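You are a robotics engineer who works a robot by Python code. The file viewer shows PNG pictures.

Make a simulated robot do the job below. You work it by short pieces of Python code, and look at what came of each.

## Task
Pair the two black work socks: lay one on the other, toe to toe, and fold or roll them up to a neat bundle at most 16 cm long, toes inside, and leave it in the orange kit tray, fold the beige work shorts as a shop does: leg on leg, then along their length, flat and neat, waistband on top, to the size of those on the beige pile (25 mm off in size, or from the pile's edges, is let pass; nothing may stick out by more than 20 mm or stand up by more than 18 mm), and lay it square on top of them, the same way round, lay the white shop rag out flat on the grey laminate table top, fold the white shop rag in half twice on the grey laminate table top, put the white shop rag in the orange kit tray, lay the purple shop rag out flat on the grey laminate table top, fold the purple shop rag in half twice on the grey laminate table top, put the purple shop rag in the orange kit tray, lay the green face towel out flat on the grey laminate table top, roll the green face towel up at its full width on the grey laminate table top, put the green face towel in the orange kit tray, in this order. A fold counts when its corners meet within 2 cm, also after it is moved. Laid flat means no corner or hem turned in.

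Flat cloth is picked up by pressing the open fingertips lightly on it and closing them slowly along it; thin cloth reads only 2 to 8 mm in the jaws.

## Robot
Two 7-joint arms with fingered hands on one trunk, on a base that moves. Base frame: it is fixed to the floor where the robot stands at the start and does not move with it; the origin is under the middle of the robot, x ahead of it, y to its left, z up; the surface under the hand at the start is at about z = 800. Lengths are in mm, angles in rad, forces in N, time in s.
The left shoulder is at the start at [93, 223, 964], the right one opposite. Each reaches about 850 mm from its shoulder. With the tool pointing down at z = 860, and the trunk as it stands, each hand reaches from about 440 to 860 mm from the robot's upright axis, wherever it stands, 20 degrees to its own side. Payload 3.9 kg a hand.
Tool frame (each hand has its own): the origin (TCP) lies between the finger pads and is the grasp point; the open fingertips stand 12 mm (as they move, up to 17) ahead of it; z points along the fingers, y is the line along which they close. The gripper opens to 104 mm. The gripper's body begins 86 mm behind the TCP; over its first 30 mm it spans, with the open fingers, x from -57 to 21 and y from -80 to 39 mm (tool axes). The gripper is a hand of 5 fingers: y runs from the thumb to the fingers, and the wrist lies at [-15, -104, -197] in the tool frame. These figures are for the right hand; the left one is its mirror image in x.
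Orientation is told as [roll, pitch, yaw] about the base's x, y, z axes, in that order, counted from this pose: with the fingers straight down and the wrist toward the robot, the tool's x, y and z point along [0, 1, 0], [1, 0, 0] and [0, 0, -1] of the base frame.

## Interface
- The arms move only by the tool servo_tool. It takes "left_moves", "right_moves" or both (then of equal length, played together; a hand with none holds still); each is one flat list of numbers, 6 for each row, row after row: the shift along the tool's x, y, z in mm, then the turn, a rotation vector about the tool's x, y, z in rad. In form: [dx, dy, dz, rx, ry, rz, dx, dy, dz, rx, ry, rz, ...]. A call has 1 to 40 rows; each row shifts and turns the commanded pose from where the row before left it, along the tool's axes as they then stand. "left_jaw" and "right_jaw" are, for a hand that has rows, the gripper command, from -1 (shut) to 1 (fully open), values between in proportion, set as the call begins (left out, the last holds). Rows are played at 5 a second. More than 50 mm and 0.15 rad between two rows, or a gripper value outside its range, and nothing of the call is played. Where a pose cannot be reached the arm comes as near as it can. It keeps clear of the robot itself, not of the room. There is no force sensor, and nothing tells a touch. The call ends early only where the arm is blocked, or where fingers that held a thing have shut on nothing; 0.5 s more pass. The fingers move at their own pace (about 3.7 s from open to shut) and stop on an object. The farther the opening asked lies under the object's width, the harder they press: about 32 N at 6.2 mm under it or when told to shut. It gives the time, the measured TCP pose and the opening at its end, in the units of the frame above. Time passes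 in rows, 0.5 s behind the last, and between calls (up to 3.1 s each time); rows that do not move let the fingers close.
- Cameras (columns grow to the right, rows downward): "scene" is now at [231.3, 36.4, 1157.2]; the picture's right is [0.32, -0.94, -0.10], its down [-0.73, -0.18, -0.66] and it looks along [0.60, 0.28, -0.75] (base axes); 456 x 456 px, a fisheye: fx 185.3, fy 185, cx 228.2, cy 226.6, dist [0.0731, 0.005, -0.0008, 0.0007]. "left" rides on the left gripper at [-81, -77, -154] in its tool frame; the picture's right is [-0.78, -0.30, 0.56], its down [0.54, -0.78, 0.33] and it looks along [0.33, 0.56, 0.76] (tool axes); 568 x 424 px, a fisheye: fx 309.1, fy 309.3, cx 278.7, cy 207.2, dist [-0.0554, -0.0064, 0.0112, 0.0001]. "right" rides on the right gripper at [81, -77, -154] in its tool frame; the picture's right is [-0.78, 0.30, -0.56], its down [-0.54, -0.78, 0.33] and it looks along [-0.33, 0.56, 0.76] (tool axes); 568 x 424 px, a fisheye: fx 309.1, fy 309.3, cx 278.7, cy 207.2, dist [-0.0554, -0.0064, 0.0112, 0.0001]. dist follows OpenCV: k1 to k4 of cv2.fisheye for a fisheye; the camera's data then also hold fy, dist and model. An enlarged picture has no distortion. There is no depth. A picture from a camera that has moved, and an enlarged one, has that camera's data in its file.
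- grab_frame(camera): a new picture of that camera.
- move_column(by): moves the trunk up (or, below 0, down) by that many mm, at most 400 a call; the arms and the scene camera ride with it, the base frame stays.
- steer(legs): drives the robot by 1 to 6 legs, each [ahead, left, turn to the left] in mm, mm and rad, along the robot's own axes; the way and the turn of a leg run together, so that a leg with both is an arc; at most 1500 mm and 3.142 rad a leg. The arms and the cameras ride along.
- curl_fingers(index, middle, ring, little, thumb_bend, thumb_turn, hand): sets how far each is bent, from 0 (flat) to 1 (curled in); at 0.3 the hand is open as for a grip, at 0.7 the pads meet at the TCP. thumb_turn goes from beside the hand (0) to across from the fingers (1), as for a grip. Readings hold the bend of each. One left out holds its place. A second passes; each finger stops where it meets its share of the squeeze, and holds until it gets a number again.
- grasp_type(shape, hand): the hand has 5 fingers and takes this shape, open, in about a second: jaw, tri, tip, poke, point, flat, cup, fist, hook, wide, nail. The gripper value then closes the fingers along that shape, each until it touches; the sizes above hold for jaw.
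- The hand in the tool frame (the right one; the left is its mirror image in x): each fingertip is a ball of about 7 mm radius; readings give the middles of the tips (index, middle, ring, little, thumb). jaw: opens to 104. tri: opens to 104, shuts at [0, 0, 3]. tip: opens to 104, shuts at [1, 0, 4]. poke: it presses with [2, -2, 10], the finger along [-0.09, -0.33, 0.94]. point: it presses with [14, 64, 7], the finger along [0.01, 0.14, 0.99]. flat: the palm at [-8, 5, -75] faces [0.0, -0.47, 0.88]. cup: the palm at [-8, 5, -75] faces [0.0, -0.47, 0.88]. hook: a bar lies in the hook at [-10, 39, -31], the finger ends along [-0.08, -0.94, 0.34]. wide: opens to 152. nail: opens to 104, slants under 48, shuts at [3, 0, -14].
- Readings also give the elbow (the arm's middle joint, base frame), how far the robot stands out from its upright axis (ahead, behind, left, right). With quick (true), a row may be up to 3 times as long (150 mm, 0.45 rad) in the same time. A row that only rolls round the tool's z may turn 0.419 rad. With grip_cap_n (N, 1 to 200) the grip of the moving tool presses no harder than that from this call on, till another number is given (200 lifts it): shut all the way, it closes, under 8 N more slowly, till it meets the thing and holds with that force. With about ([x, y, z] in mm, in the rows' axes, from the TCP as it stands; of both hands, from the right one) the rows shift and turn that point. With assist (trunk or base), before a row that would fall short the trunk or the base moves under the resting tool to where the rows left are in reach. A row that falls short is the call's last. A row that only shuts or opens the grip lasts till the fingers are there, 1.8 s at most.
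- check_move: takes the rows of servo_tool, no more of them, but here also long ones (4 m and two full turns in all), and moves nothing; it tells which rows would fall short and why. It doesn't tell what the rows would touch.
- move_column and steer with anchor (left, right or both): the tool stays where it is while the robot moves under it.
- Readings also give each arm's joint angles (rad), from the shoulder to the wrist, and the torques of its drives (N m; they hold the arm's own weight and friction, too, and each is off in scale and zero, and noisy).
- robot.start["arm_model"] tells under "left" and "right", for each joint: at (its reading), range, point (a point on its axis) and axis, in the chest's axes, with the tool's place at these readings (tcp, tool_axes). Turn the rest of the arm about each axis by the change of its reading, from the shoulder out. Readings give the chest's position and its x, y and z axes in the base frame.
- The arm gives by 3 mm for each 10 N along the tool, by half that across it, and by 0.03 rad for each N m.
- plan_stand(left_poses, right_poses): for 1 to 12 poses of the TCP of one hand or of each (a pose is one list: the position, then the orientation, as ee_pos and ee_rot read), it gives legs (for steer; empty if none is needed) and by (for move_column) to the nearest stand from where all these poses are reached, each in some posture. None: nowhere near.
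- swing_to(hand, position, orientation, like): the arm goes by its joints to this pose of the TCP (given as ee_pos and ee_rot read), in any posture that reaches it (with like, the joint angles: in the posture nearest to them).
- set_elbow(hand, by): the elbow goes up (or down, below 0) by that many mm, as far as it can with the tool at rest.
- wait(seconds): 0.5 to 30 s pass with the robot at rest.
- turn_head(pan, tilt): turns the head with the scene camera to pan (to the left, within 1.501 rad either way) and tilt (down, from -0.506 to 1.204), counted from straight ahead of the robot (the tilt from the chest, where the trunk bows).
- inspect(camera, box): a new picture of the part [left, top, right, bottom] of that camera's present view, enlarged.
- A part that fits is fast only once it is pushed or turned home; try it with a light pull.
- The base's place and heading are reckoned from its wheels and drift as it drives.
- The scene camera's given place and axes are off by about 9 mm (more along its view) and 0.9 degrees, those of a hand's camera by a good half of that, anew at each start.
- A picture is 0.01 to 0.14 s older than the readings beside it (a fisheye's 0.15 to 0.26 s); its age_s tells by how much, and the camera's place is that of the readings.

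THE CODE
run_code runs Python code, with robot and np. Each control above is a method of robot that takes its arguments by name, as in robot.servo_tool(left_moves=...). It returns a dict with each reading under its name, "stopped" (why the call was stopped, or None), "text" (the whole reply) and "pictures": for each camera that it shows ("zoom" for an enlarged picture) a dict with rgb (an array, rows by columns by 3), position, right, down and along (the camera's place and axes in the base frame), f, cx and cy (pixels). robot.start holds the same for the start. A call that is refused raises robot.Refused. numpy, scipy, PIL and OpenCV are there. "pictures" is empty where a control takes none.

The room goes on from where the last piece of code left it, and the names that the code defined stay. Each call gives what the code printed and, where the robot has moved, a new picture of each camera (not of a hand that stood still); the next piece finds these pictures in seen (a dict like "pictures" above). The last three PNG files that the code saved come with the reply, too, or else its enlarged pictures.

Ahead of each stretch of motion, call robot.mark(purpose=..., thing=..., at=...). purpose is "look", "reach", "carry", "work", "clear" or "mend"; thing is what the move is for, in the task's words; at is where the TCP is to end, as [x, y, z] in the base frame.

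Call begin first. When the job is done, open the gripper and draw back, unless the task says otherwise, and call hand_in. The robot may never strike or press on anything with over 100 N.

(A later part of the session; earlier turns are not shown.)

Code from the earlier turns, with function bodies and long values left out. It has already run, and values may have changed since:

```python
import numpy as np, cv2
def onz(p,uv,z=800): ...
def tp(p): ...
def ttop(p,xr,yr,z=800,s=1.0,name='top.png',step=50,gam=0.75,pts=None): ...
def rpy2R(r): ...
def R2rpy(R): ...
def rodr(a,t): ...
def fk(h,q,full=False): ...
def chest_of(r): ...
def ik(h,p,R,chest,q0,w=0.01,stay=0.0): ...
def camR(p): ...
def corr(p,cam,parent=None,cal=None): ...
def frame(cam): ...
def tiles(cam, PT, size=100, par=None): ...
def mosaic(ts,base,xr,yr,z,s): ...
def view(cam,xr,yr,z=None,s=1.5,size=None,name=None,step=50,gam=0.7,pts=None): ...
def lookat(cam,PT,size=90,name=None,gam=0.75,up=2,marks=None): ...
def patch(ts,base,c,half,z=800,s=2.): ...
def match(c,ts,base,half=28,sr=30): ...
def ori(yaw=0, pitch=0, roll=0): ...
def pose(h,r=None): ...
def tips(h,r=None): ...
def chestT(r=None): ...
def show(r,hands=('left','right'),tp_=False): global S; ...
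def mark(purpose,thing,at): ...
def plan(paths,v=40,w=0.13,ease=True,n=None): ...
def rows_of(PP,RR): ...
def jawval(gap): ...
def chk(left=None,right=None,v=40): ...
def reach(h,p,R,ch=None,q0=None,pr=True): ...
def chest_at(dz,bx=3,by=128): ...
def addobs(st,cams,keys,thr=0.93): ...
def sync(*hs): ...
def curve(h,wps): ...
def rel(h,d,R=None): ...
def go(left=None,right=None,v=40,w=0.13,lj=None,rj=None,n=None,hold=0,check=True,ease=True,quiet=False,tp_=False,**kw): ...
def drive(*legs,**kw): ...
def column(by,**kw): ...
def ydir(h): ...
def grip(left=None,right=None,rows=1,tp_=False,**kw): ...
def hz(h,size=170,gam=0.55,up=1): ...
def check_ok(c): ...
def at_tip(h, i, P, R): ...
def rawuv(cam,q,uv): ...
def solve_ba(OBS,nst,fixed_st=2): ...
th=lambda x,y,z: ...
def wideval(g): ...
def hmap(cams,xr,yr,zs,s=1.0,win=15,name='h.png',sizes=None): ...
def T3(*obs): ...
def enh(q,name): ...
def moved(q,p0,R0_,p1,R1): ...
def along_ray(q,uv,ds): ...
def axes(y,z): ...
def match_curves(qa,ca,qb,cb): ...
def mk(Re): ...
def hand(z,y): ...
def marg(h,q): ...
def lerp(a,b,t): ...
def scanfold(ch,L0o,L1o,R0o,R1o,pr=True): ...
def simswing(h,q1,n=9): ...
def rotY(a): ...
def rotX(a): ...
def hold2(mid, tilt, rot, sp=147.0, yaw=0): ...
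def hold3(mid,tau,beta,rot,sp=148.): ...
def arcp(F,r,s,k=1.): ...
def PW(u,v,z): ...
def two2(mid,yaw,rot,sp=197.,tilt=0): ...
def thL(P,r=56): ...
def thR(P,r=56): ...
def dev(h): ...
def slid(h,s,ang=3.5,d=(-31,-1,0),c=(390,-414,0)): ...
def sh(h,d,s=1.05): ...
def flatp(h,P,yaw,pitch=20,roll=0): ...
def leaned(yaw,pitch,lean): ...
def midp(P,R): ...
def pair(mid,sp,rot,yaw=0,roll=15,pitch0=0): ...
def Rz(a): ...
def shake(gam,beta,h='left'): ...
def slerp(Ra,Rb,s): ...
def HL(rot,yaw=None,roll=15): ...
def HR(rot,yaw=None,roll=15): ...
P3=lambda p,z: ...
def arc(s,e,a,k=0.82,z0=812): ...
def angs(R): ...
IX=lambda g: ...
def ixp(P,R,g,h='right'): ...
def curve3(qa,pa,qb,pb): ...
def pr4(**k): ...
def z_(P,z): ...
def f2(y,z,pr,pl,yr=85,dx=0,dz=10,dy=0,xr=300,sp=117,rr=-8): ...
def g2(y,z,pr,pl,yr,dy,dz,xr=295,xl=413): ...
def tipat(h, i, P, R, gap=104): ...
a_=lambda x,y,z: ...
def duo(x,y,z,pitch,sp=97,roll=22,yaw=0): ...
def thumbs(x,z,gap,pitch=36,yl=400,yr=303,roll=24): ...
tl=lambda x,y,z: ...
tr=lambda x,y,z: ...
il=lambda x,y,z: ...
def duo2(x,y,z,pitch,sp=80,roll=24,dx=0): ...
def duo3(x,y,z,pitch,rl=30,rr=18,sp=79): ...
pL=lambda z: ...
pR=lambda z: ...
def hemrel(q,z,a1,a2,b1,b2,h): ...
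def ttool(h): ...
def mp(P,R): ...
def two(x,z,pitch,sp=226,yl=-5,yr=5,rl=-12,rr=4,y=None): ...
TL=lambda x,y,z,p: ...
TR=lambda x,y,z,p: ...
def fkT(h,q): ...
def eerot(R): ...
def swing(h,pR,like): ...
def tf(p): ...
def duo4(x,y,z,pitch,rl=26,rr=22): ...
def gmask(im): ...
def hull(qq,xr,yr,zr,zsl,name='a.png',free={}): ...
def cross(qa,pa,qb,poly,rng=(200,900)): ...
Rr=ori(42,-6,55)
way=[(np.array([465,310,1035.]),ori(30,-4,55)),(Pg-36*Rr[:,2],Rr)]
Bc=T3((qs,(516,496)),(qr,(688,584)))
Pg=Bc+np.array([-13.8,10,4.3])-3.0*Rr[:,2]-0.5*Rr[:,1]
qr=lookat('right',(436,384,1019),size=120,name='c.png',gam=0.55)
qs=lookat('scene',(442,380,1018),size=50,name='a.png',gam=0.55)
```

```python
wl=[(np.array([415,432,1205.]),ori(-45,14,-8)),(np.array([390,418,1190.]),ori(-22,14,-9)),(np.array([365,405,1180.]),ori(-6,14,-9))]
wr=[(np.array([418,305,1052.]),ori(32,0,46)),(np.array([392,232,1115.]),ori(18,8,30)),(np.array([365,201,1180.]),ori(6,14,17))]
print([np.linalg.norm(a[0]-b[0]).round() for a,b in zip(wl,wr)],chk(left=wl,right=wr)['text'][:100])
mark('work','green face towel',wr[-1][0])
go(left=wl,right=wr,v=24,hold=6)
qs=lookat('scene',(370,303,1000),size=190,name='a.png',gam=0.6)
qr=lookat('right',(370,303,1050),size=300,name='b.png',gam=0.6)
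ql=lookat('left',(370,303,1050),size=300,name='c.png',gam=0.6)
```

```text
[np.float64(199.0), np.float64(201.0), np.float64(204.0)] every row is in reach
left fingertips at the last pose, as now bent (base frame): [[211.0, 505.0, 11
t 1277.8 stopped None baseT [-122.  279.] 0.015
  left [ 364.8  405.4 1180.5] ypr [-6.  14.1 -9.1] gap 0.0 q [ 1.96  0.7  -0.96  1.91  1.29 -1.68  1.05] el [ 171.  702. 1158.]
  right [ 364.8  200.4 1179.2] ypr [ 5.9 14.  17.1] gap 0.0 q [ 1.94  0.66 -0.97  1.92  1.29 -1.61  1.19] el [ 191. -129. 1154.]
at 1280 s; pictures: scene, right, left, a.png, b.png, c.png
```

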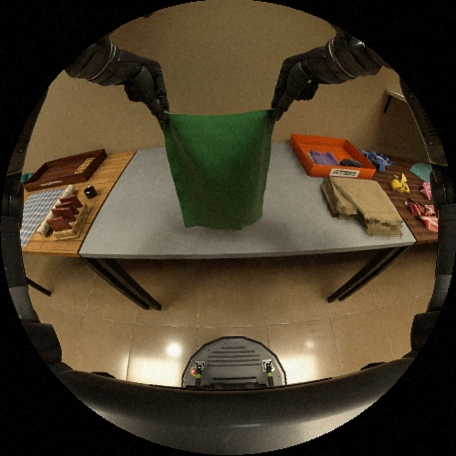

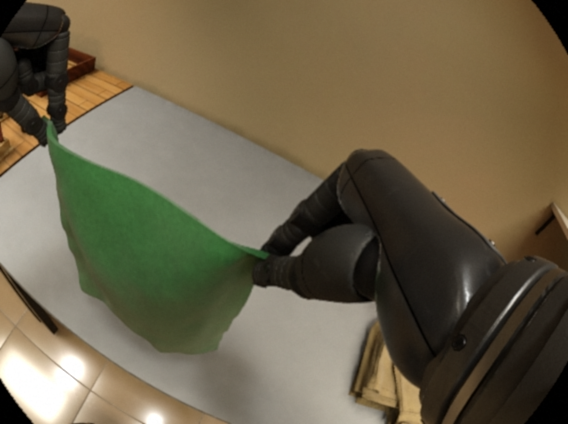

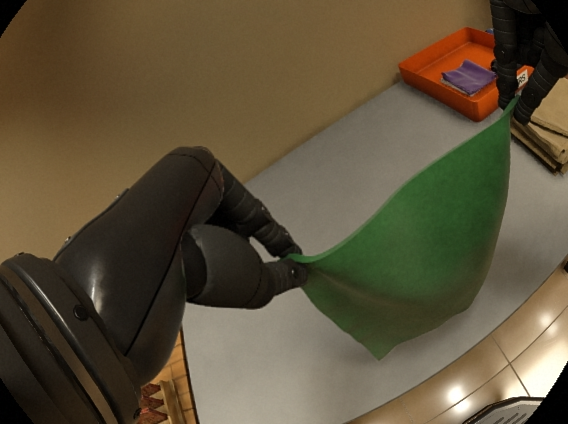

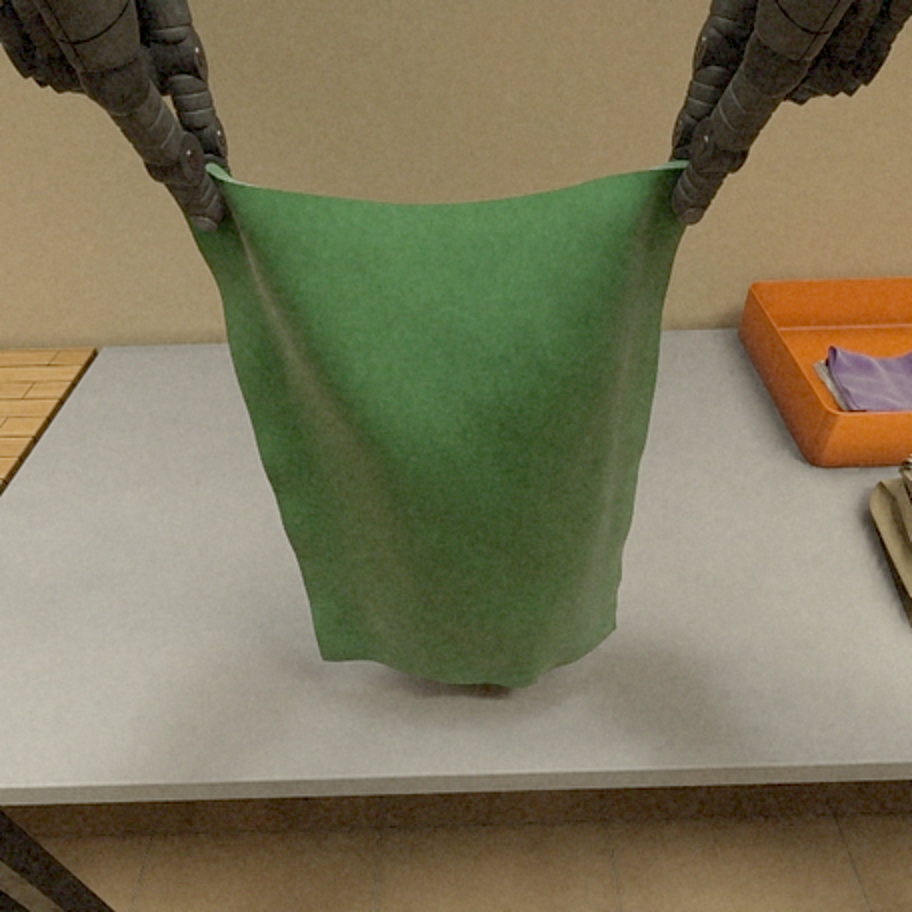

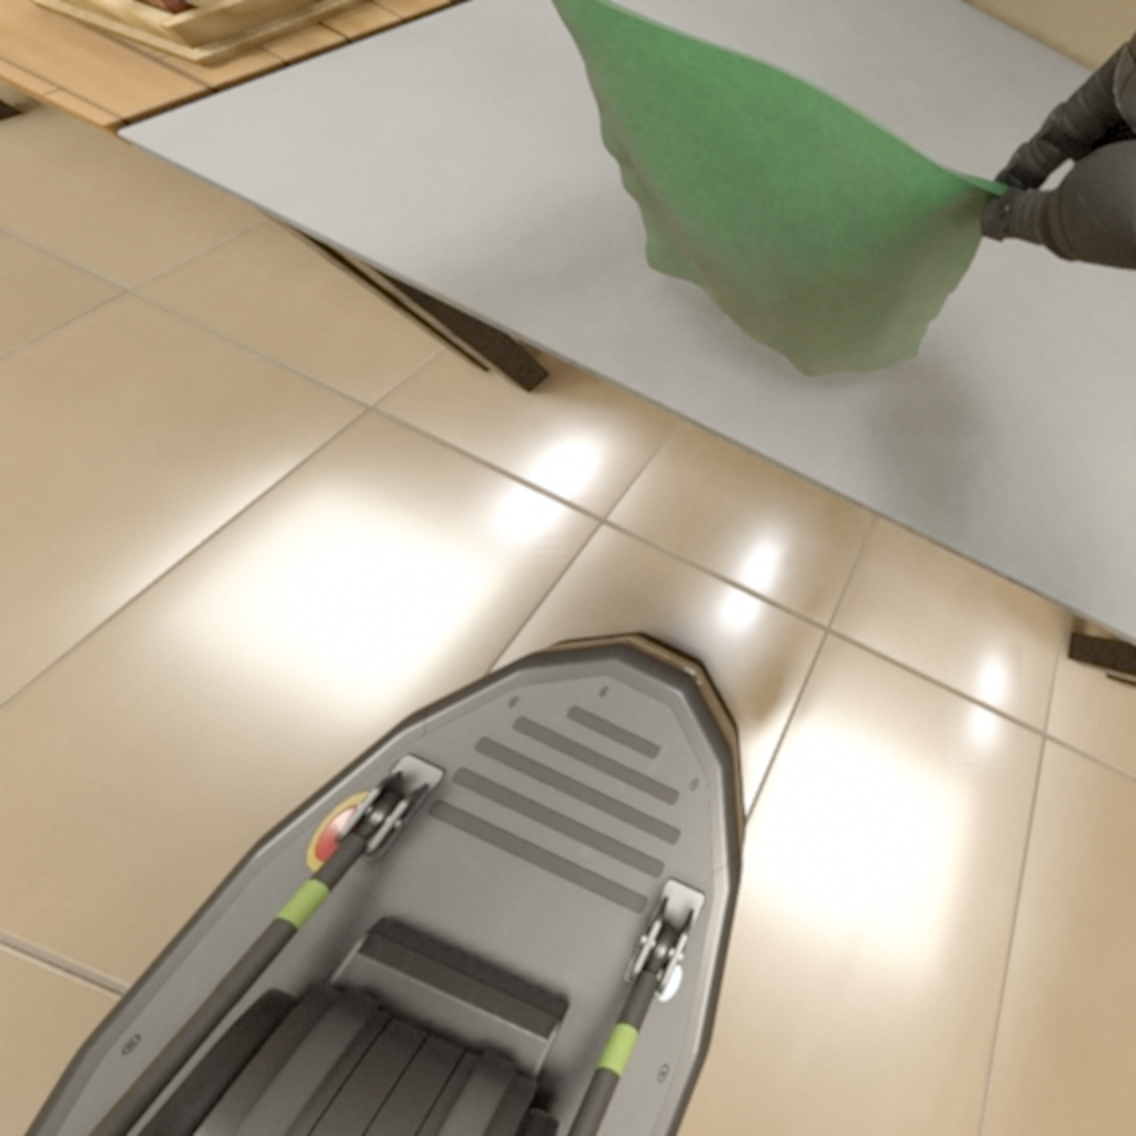

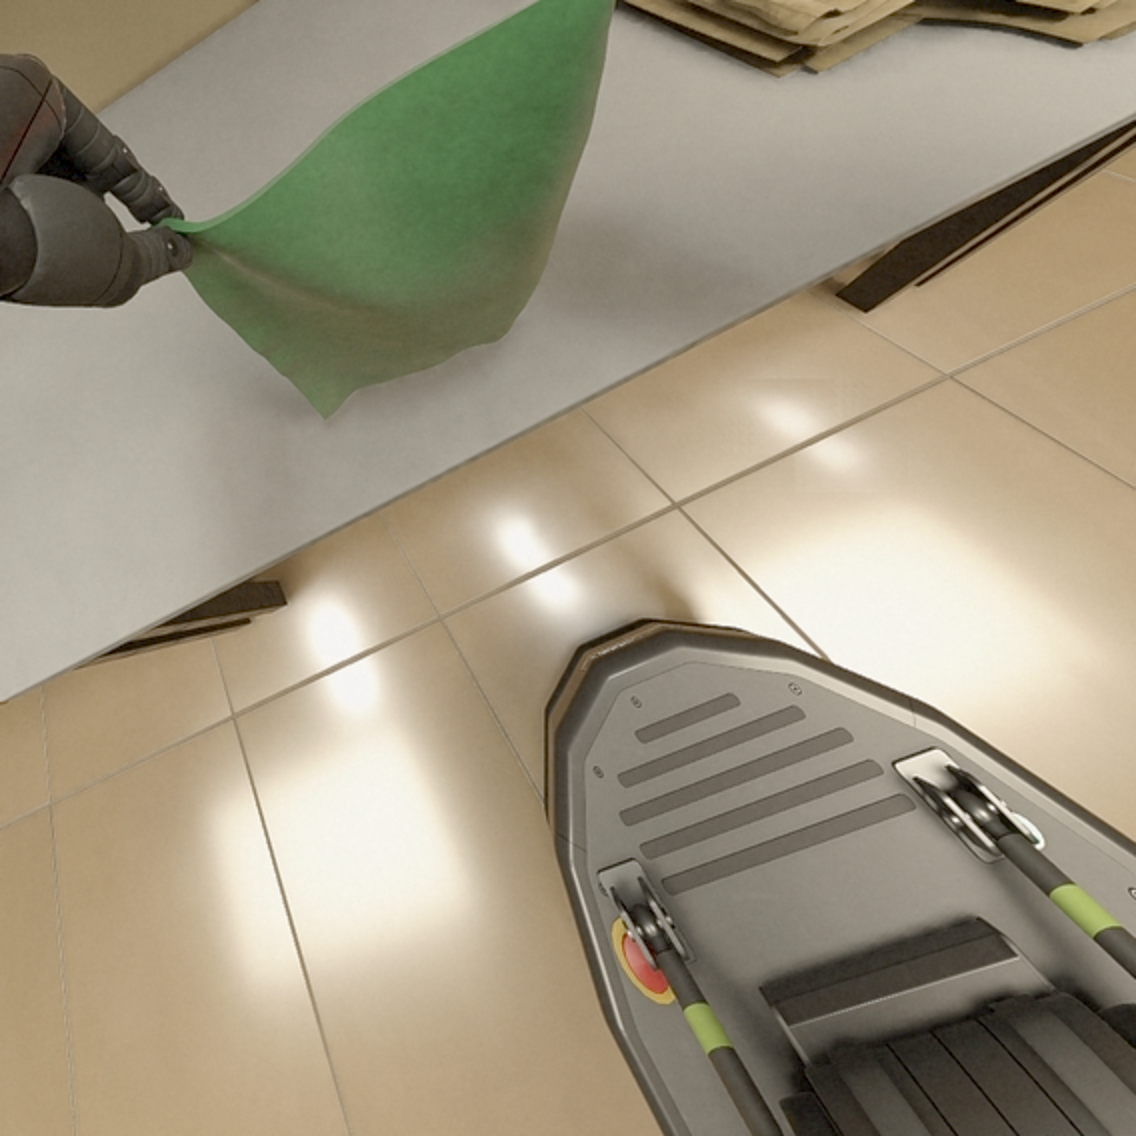

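```python
Dl=T3((qs,(323,660)),(ql,(327,418)),(qr,(649,264))); Cr=T3((qs,(616,627)),(qr,(917,355)))
hem=[(585,0),(700,30),(790,75),(880,130),(950,170),(1000,188)]
H=[cross(qs,pa,qr,hem,rng=(250,600))[0] for pa in [(260,188),(330,197),(420,205),(500,199),(560,189),(620,174),(680,165)]]
print(np.array(H))
print('edge',[onz(qs,uv,799.5).round(1) for uv in [(100,784),(450,775),(800,765)]])
```

```text
[363.6 418.7 872.7] [1.7 5.6 5.4]
[411.4 187.4 854.2] [0.9 0.9]
[[ 355.4  382.  1179.1]
 [ 365.1  355.7 1172.7]
 [ 376.7  318.6 1165.7]
 [ 373.1  283.1 1168.5]
 [ 368.1  257.6 1173.2]
 [ 362.3  233.6 1179.8]
 [ 364.   209.1 1182.1]]
edge [array([300.9, 596.6, 799.5]), array([306.6, 323.1, 799.5]), array([313.2,  49.3, 799.5])]
at 1280 s; pictures: none, as the robot has not moved
```

```python
def tw(x,z,pitch,sp=209,y=300,rl=-10,rr=16,yl=-6,yr=6,sk=2.4):
    return (np.array([x-sk,y+sp/2,z]),ori(yl,pitch,rl)),(np.array([x+sk,y-sp/2,z]),ori(yr,pitch,rr))
out=[tw(470,1182,24,207),tw(580,1176,35),tw(660,1160,43)]
dn=[tw(650,1128,42),tw(605,1085,40),tw(545,1030,38),tw(483,972,36),tw(422,914,36),tw(374,866,36),tw(344,836,38),tw(326,819,40)]
print(chk(left=[a for a,b in out+dn],right=[b for a,b in out+dn])['text'][:600])
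for a,b in (out[-1],dn[-1]): print(np.linalg.norm((a[0]+a[1]@[-81,-77,-154])-(b[0]+b[1]@[81,-77,-154])))
```

```text
every row is in reach
left fingertips at the last pose, as now bent (base frame): [[174.0, 491.0, 819.0], [125.0, 499.0, 861.0], [116.0, 515.0, 863.0], [111.0, 527.0, 863.0], [163.0, 490.0, 811.0]]
right fingertips at the last pose, as now bent (base frame): [[249.0, 303.0, 820.0], [219.0, 259.0, 859.0], [225.0, 241.0, 859.0], [229.0, 230.0, 859.0], [239.0, 297.0, 810.0]]
156.8503983853807
156.03945885392488
at 1281 s; pictures: scene
```

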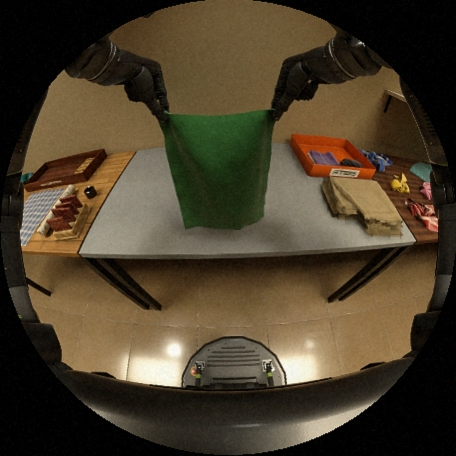

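```python
mark('work','green face towel',(326,300,819))
w=out+dn[:2]
go(left=[a for a,b in w],right=[b for a,b in w],v=20,hold=3)
qs=lookat('scene',(640,300,930),size=130,name='a.png',gam=0.6)
qr=lookat('right',(640,300,900),size=220,name='b.png',gam=0.6)
ql=lookat('left',(640,300,900),size=220,name='c.png',gam=0.6)
```

```text
t 1286.0 stopped None baseT [-122.  279.] 0.015
  left [ 602.1  404.7 1085.8] ypr [ -5.8  40.1 -10.4] gap 0.0 q [ 1.55  0.58 -1.06  1.51  0.59 -0.86  0.89] el [ 202.  670. 1048.]
  right [ 607.   195.1 1085.3] ypr [ 5.5 40.4 16.5] gap 0.0 q [ 1.54  0.55 -1.07  1.48  0.59 -0.8   0.95] el [ 218.  -96. 1045.]
at 1287 s; pictures: scene, right, left, a.png, b.png, c.png
```

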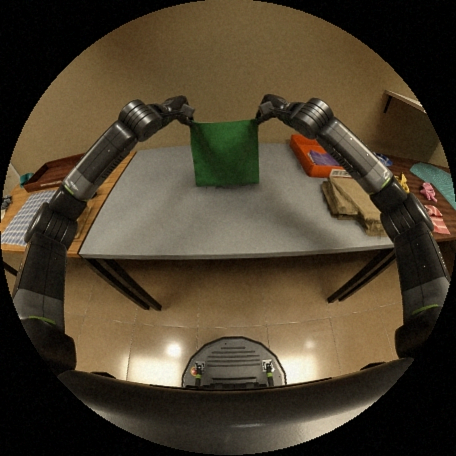

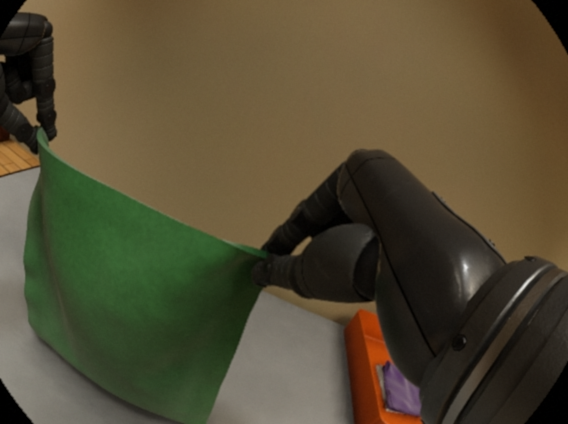

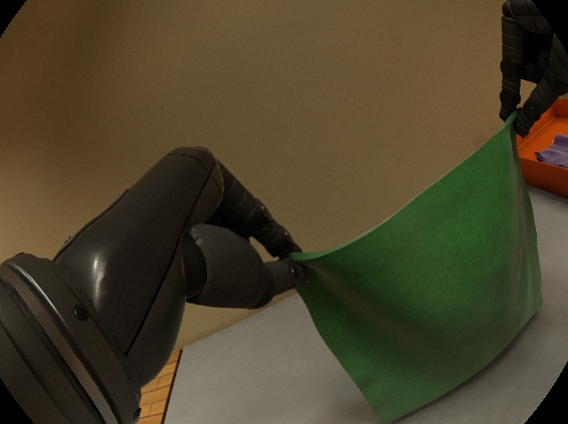

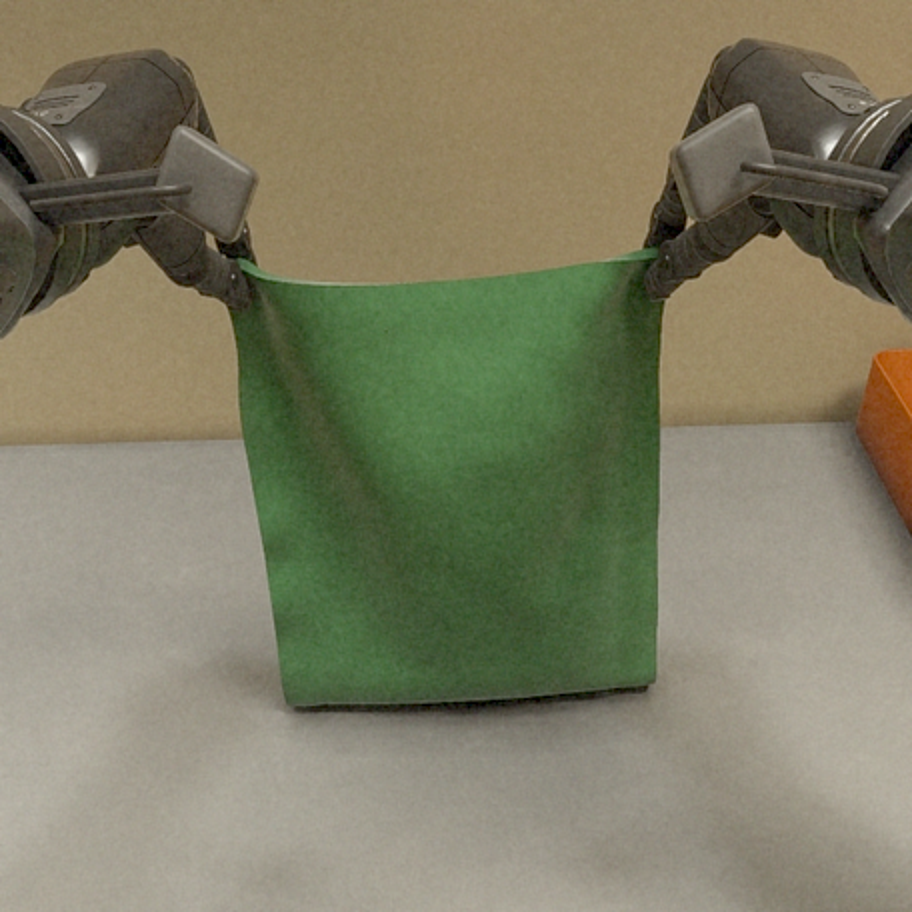

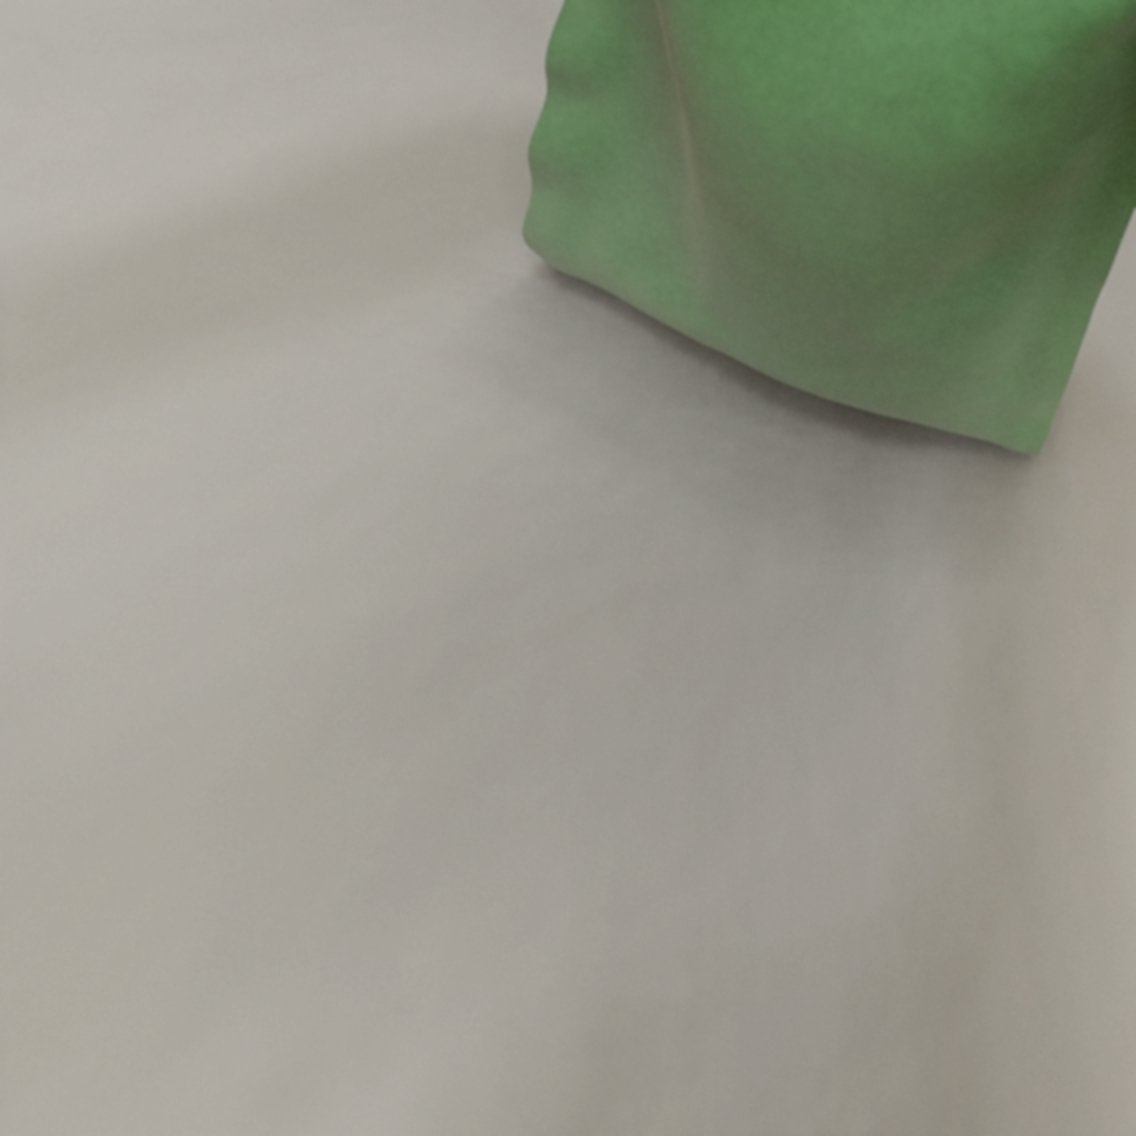

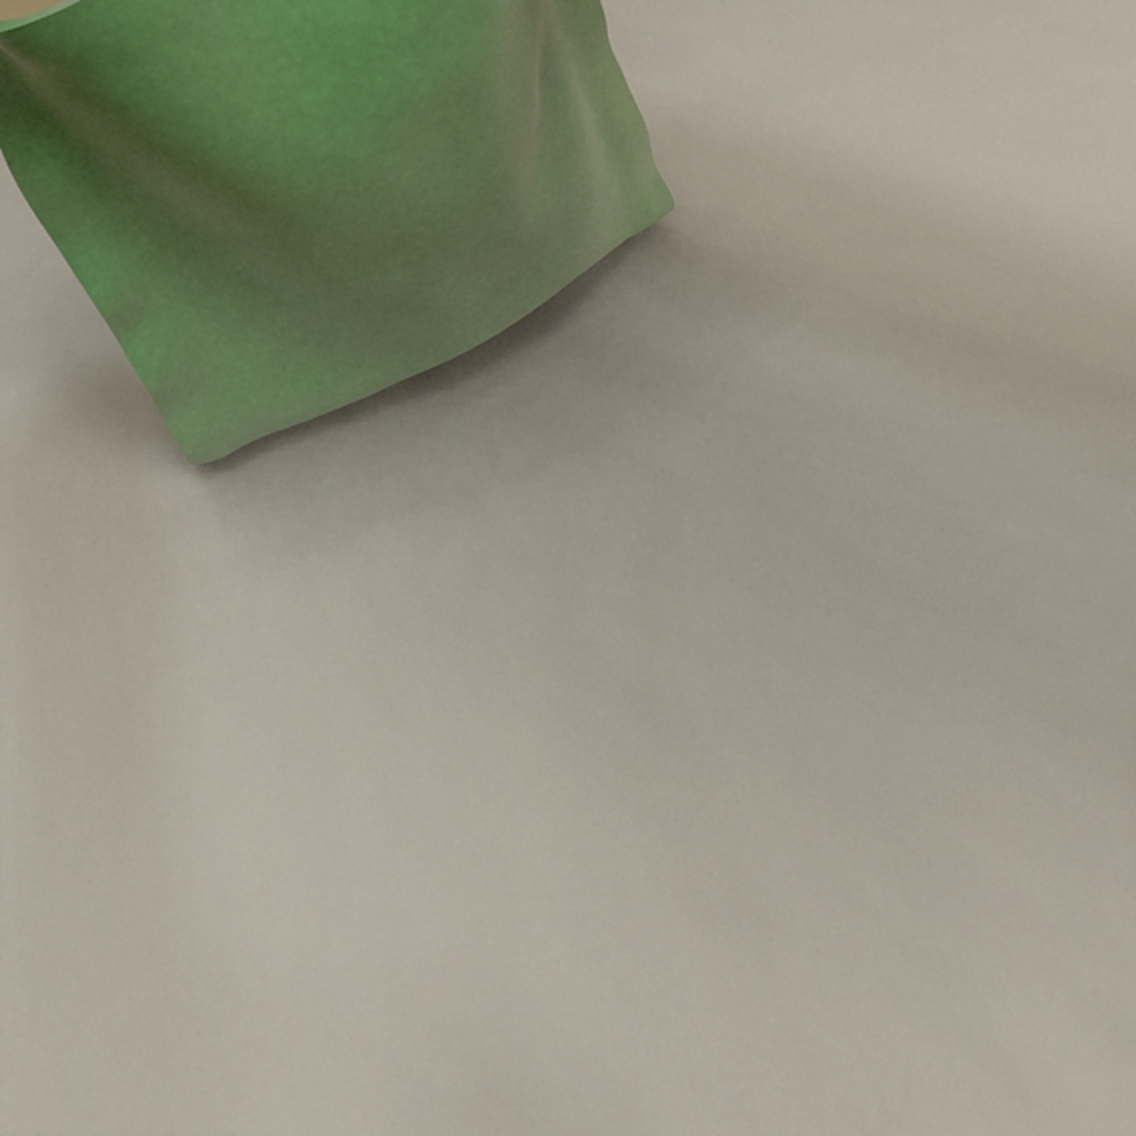

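```python
w=dn[2:]
go(left=[a for a,b in w],right=[b for a,b in w],v=20,hold=3)
view('scene',(270,720),(120,480),z=803,s=2,name='a.png')
qr=lookat('right',(330,205,810),size=200,name='b.png',gam=0.6)
ql=lookat('left',(330,395,810),size=200,name='c.png',gam=0.6)
```

```text
t 1293.1 stopped None baseT [-122.  279.] 0.015
  left [323.7 404.2 818.8] ypr [ -5.7  40.2 -10.2] gap 0.0 q [ 0.64  0.96 -1.21  2.38 -0.52 -1.05  1.56] el [ 26. 760. 907.]
  right [328.7 196.4 818.3] ypr [ 5.9 39.8 16.1] gap 0.0 q [ 0.64  0.87 -1.2   2.34 -0.51 -1.02  1.58] el [  49. -183.  888.]
at 1293 s; pictures: scene, right, left, a.png, b.png, c.png
```

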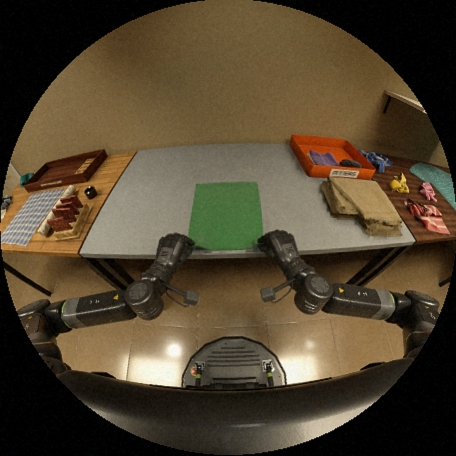

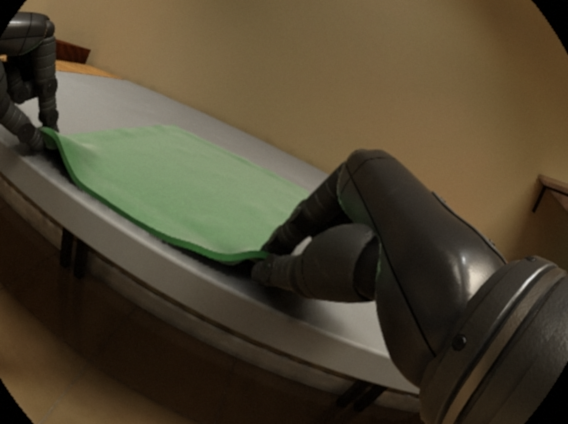

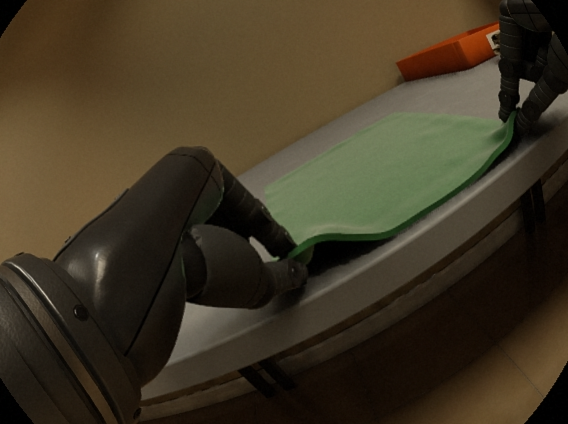

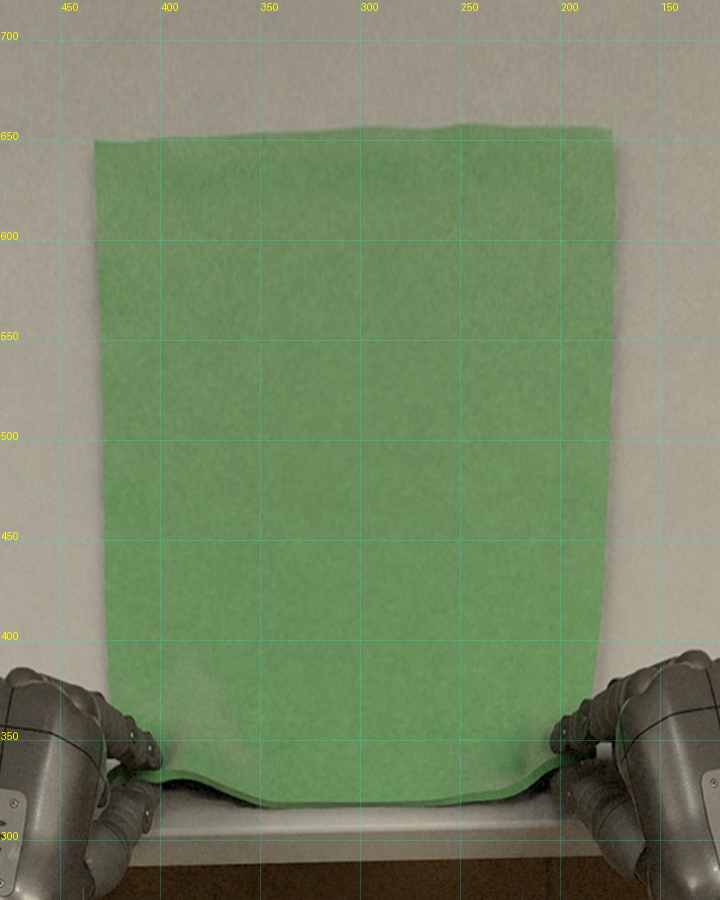

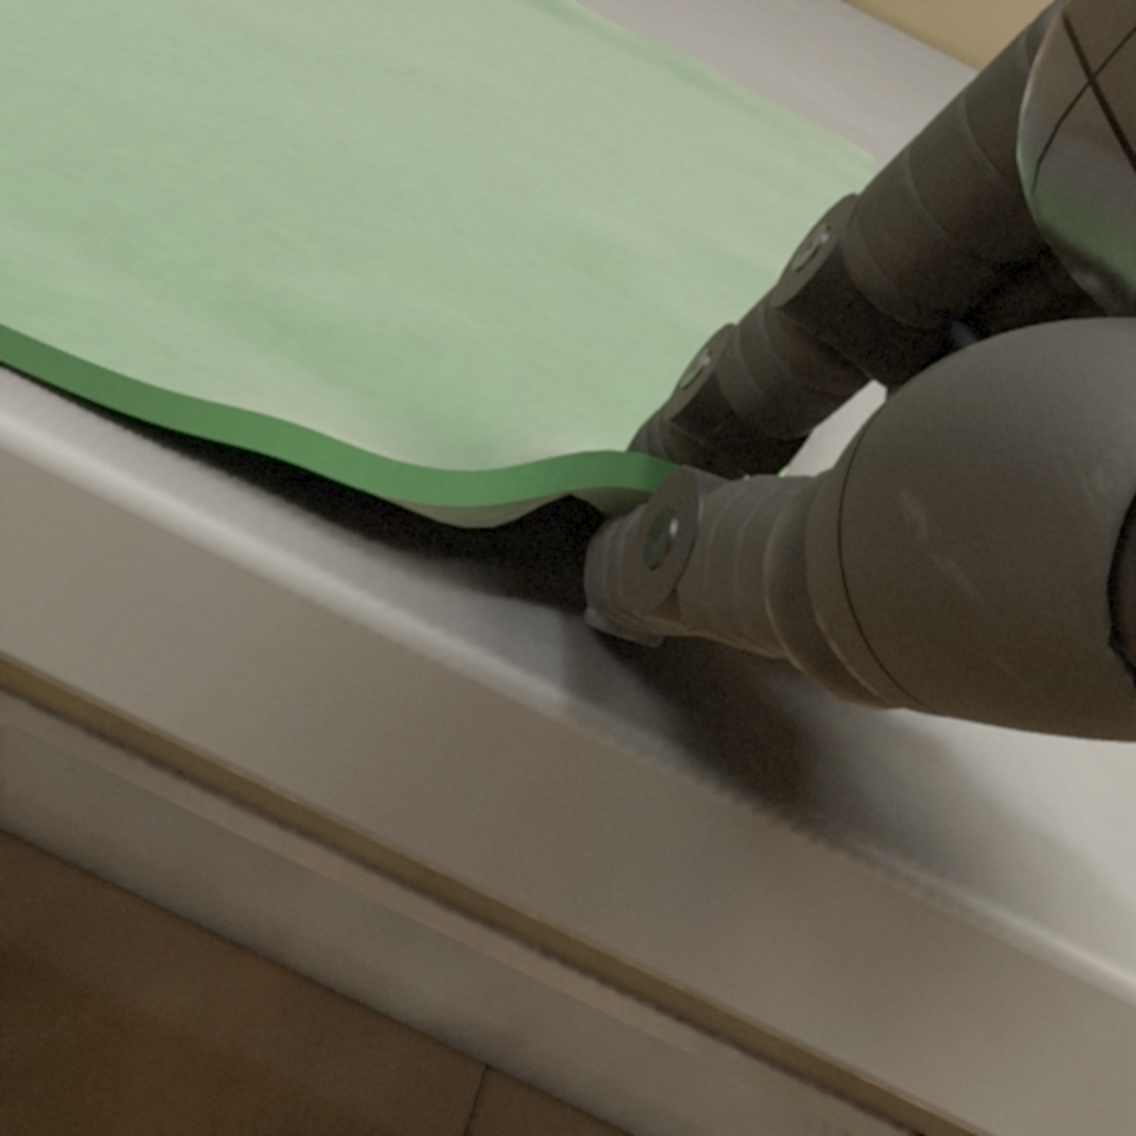

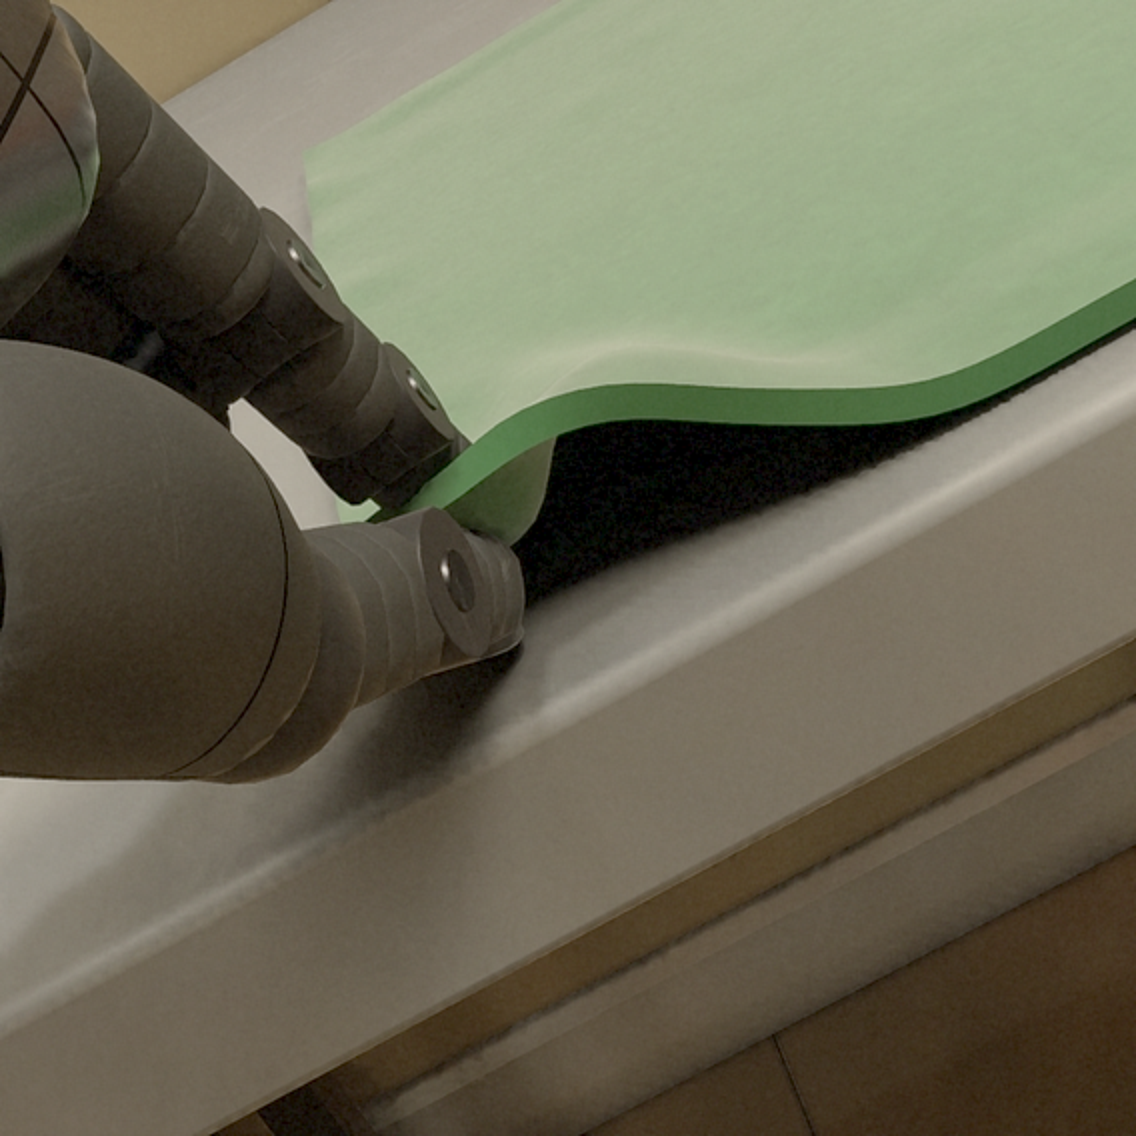

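```python
a,b=tw(321,817.5,40,sp=214)
go(left=[a],right=[b],n=2,quiet=True)
mark('clear','green face towel',(285,300,835))
a2=(a[0]+11*a[1][:,1],a[1]); b2=(b[0]+11*b[1][:,1],b[1])
go(left=[a2],right=[b2],n=4,lj=jawval(24),rj=jawval(24),hold=1,quiet=True)
a3=(a2[0]+[-18,12,-2],a[1]); b3=(b2[0]+[-18,-12,-2],b[1])
a4=(a2[0]+[-48,8,6],a[1]); b4=(b2[0]+[-48,-8,6],b[1])
go(left=[a3,a4],right=[b3,b4],n=6,hold=4)
view('scene',(270,720),(120,480),z=803,s=2,name='a.png')
qr=lookat('right',(330,235,805),size=240,name='b.png',gam=0.6)
ql=lookat('left',(330,365,805),size=240,name='c.png',gam=0.6)
```

```text
t 1297.8 stopped None baseT [-122.  279.] 0.015
  left [280.  414.1 829.2] ypr [ -5.7  40.2 -10.2] gap 26.3 q [ 0.57  1.04 -1.24  2.51 -0.61 -1.12  1.59] el [  3. 776. 920.]
  right [283.9 186.3 830.2] ypr [ 5.9 39.8 16. ] gap 23.9 q [ 0.57  0.94 -1.23  2.48 -0.58 -1.1   1.58] el [  27. -198.  895.]
at 1298 s; pictures: scene, right, left, a.png, b.png, c.png
```

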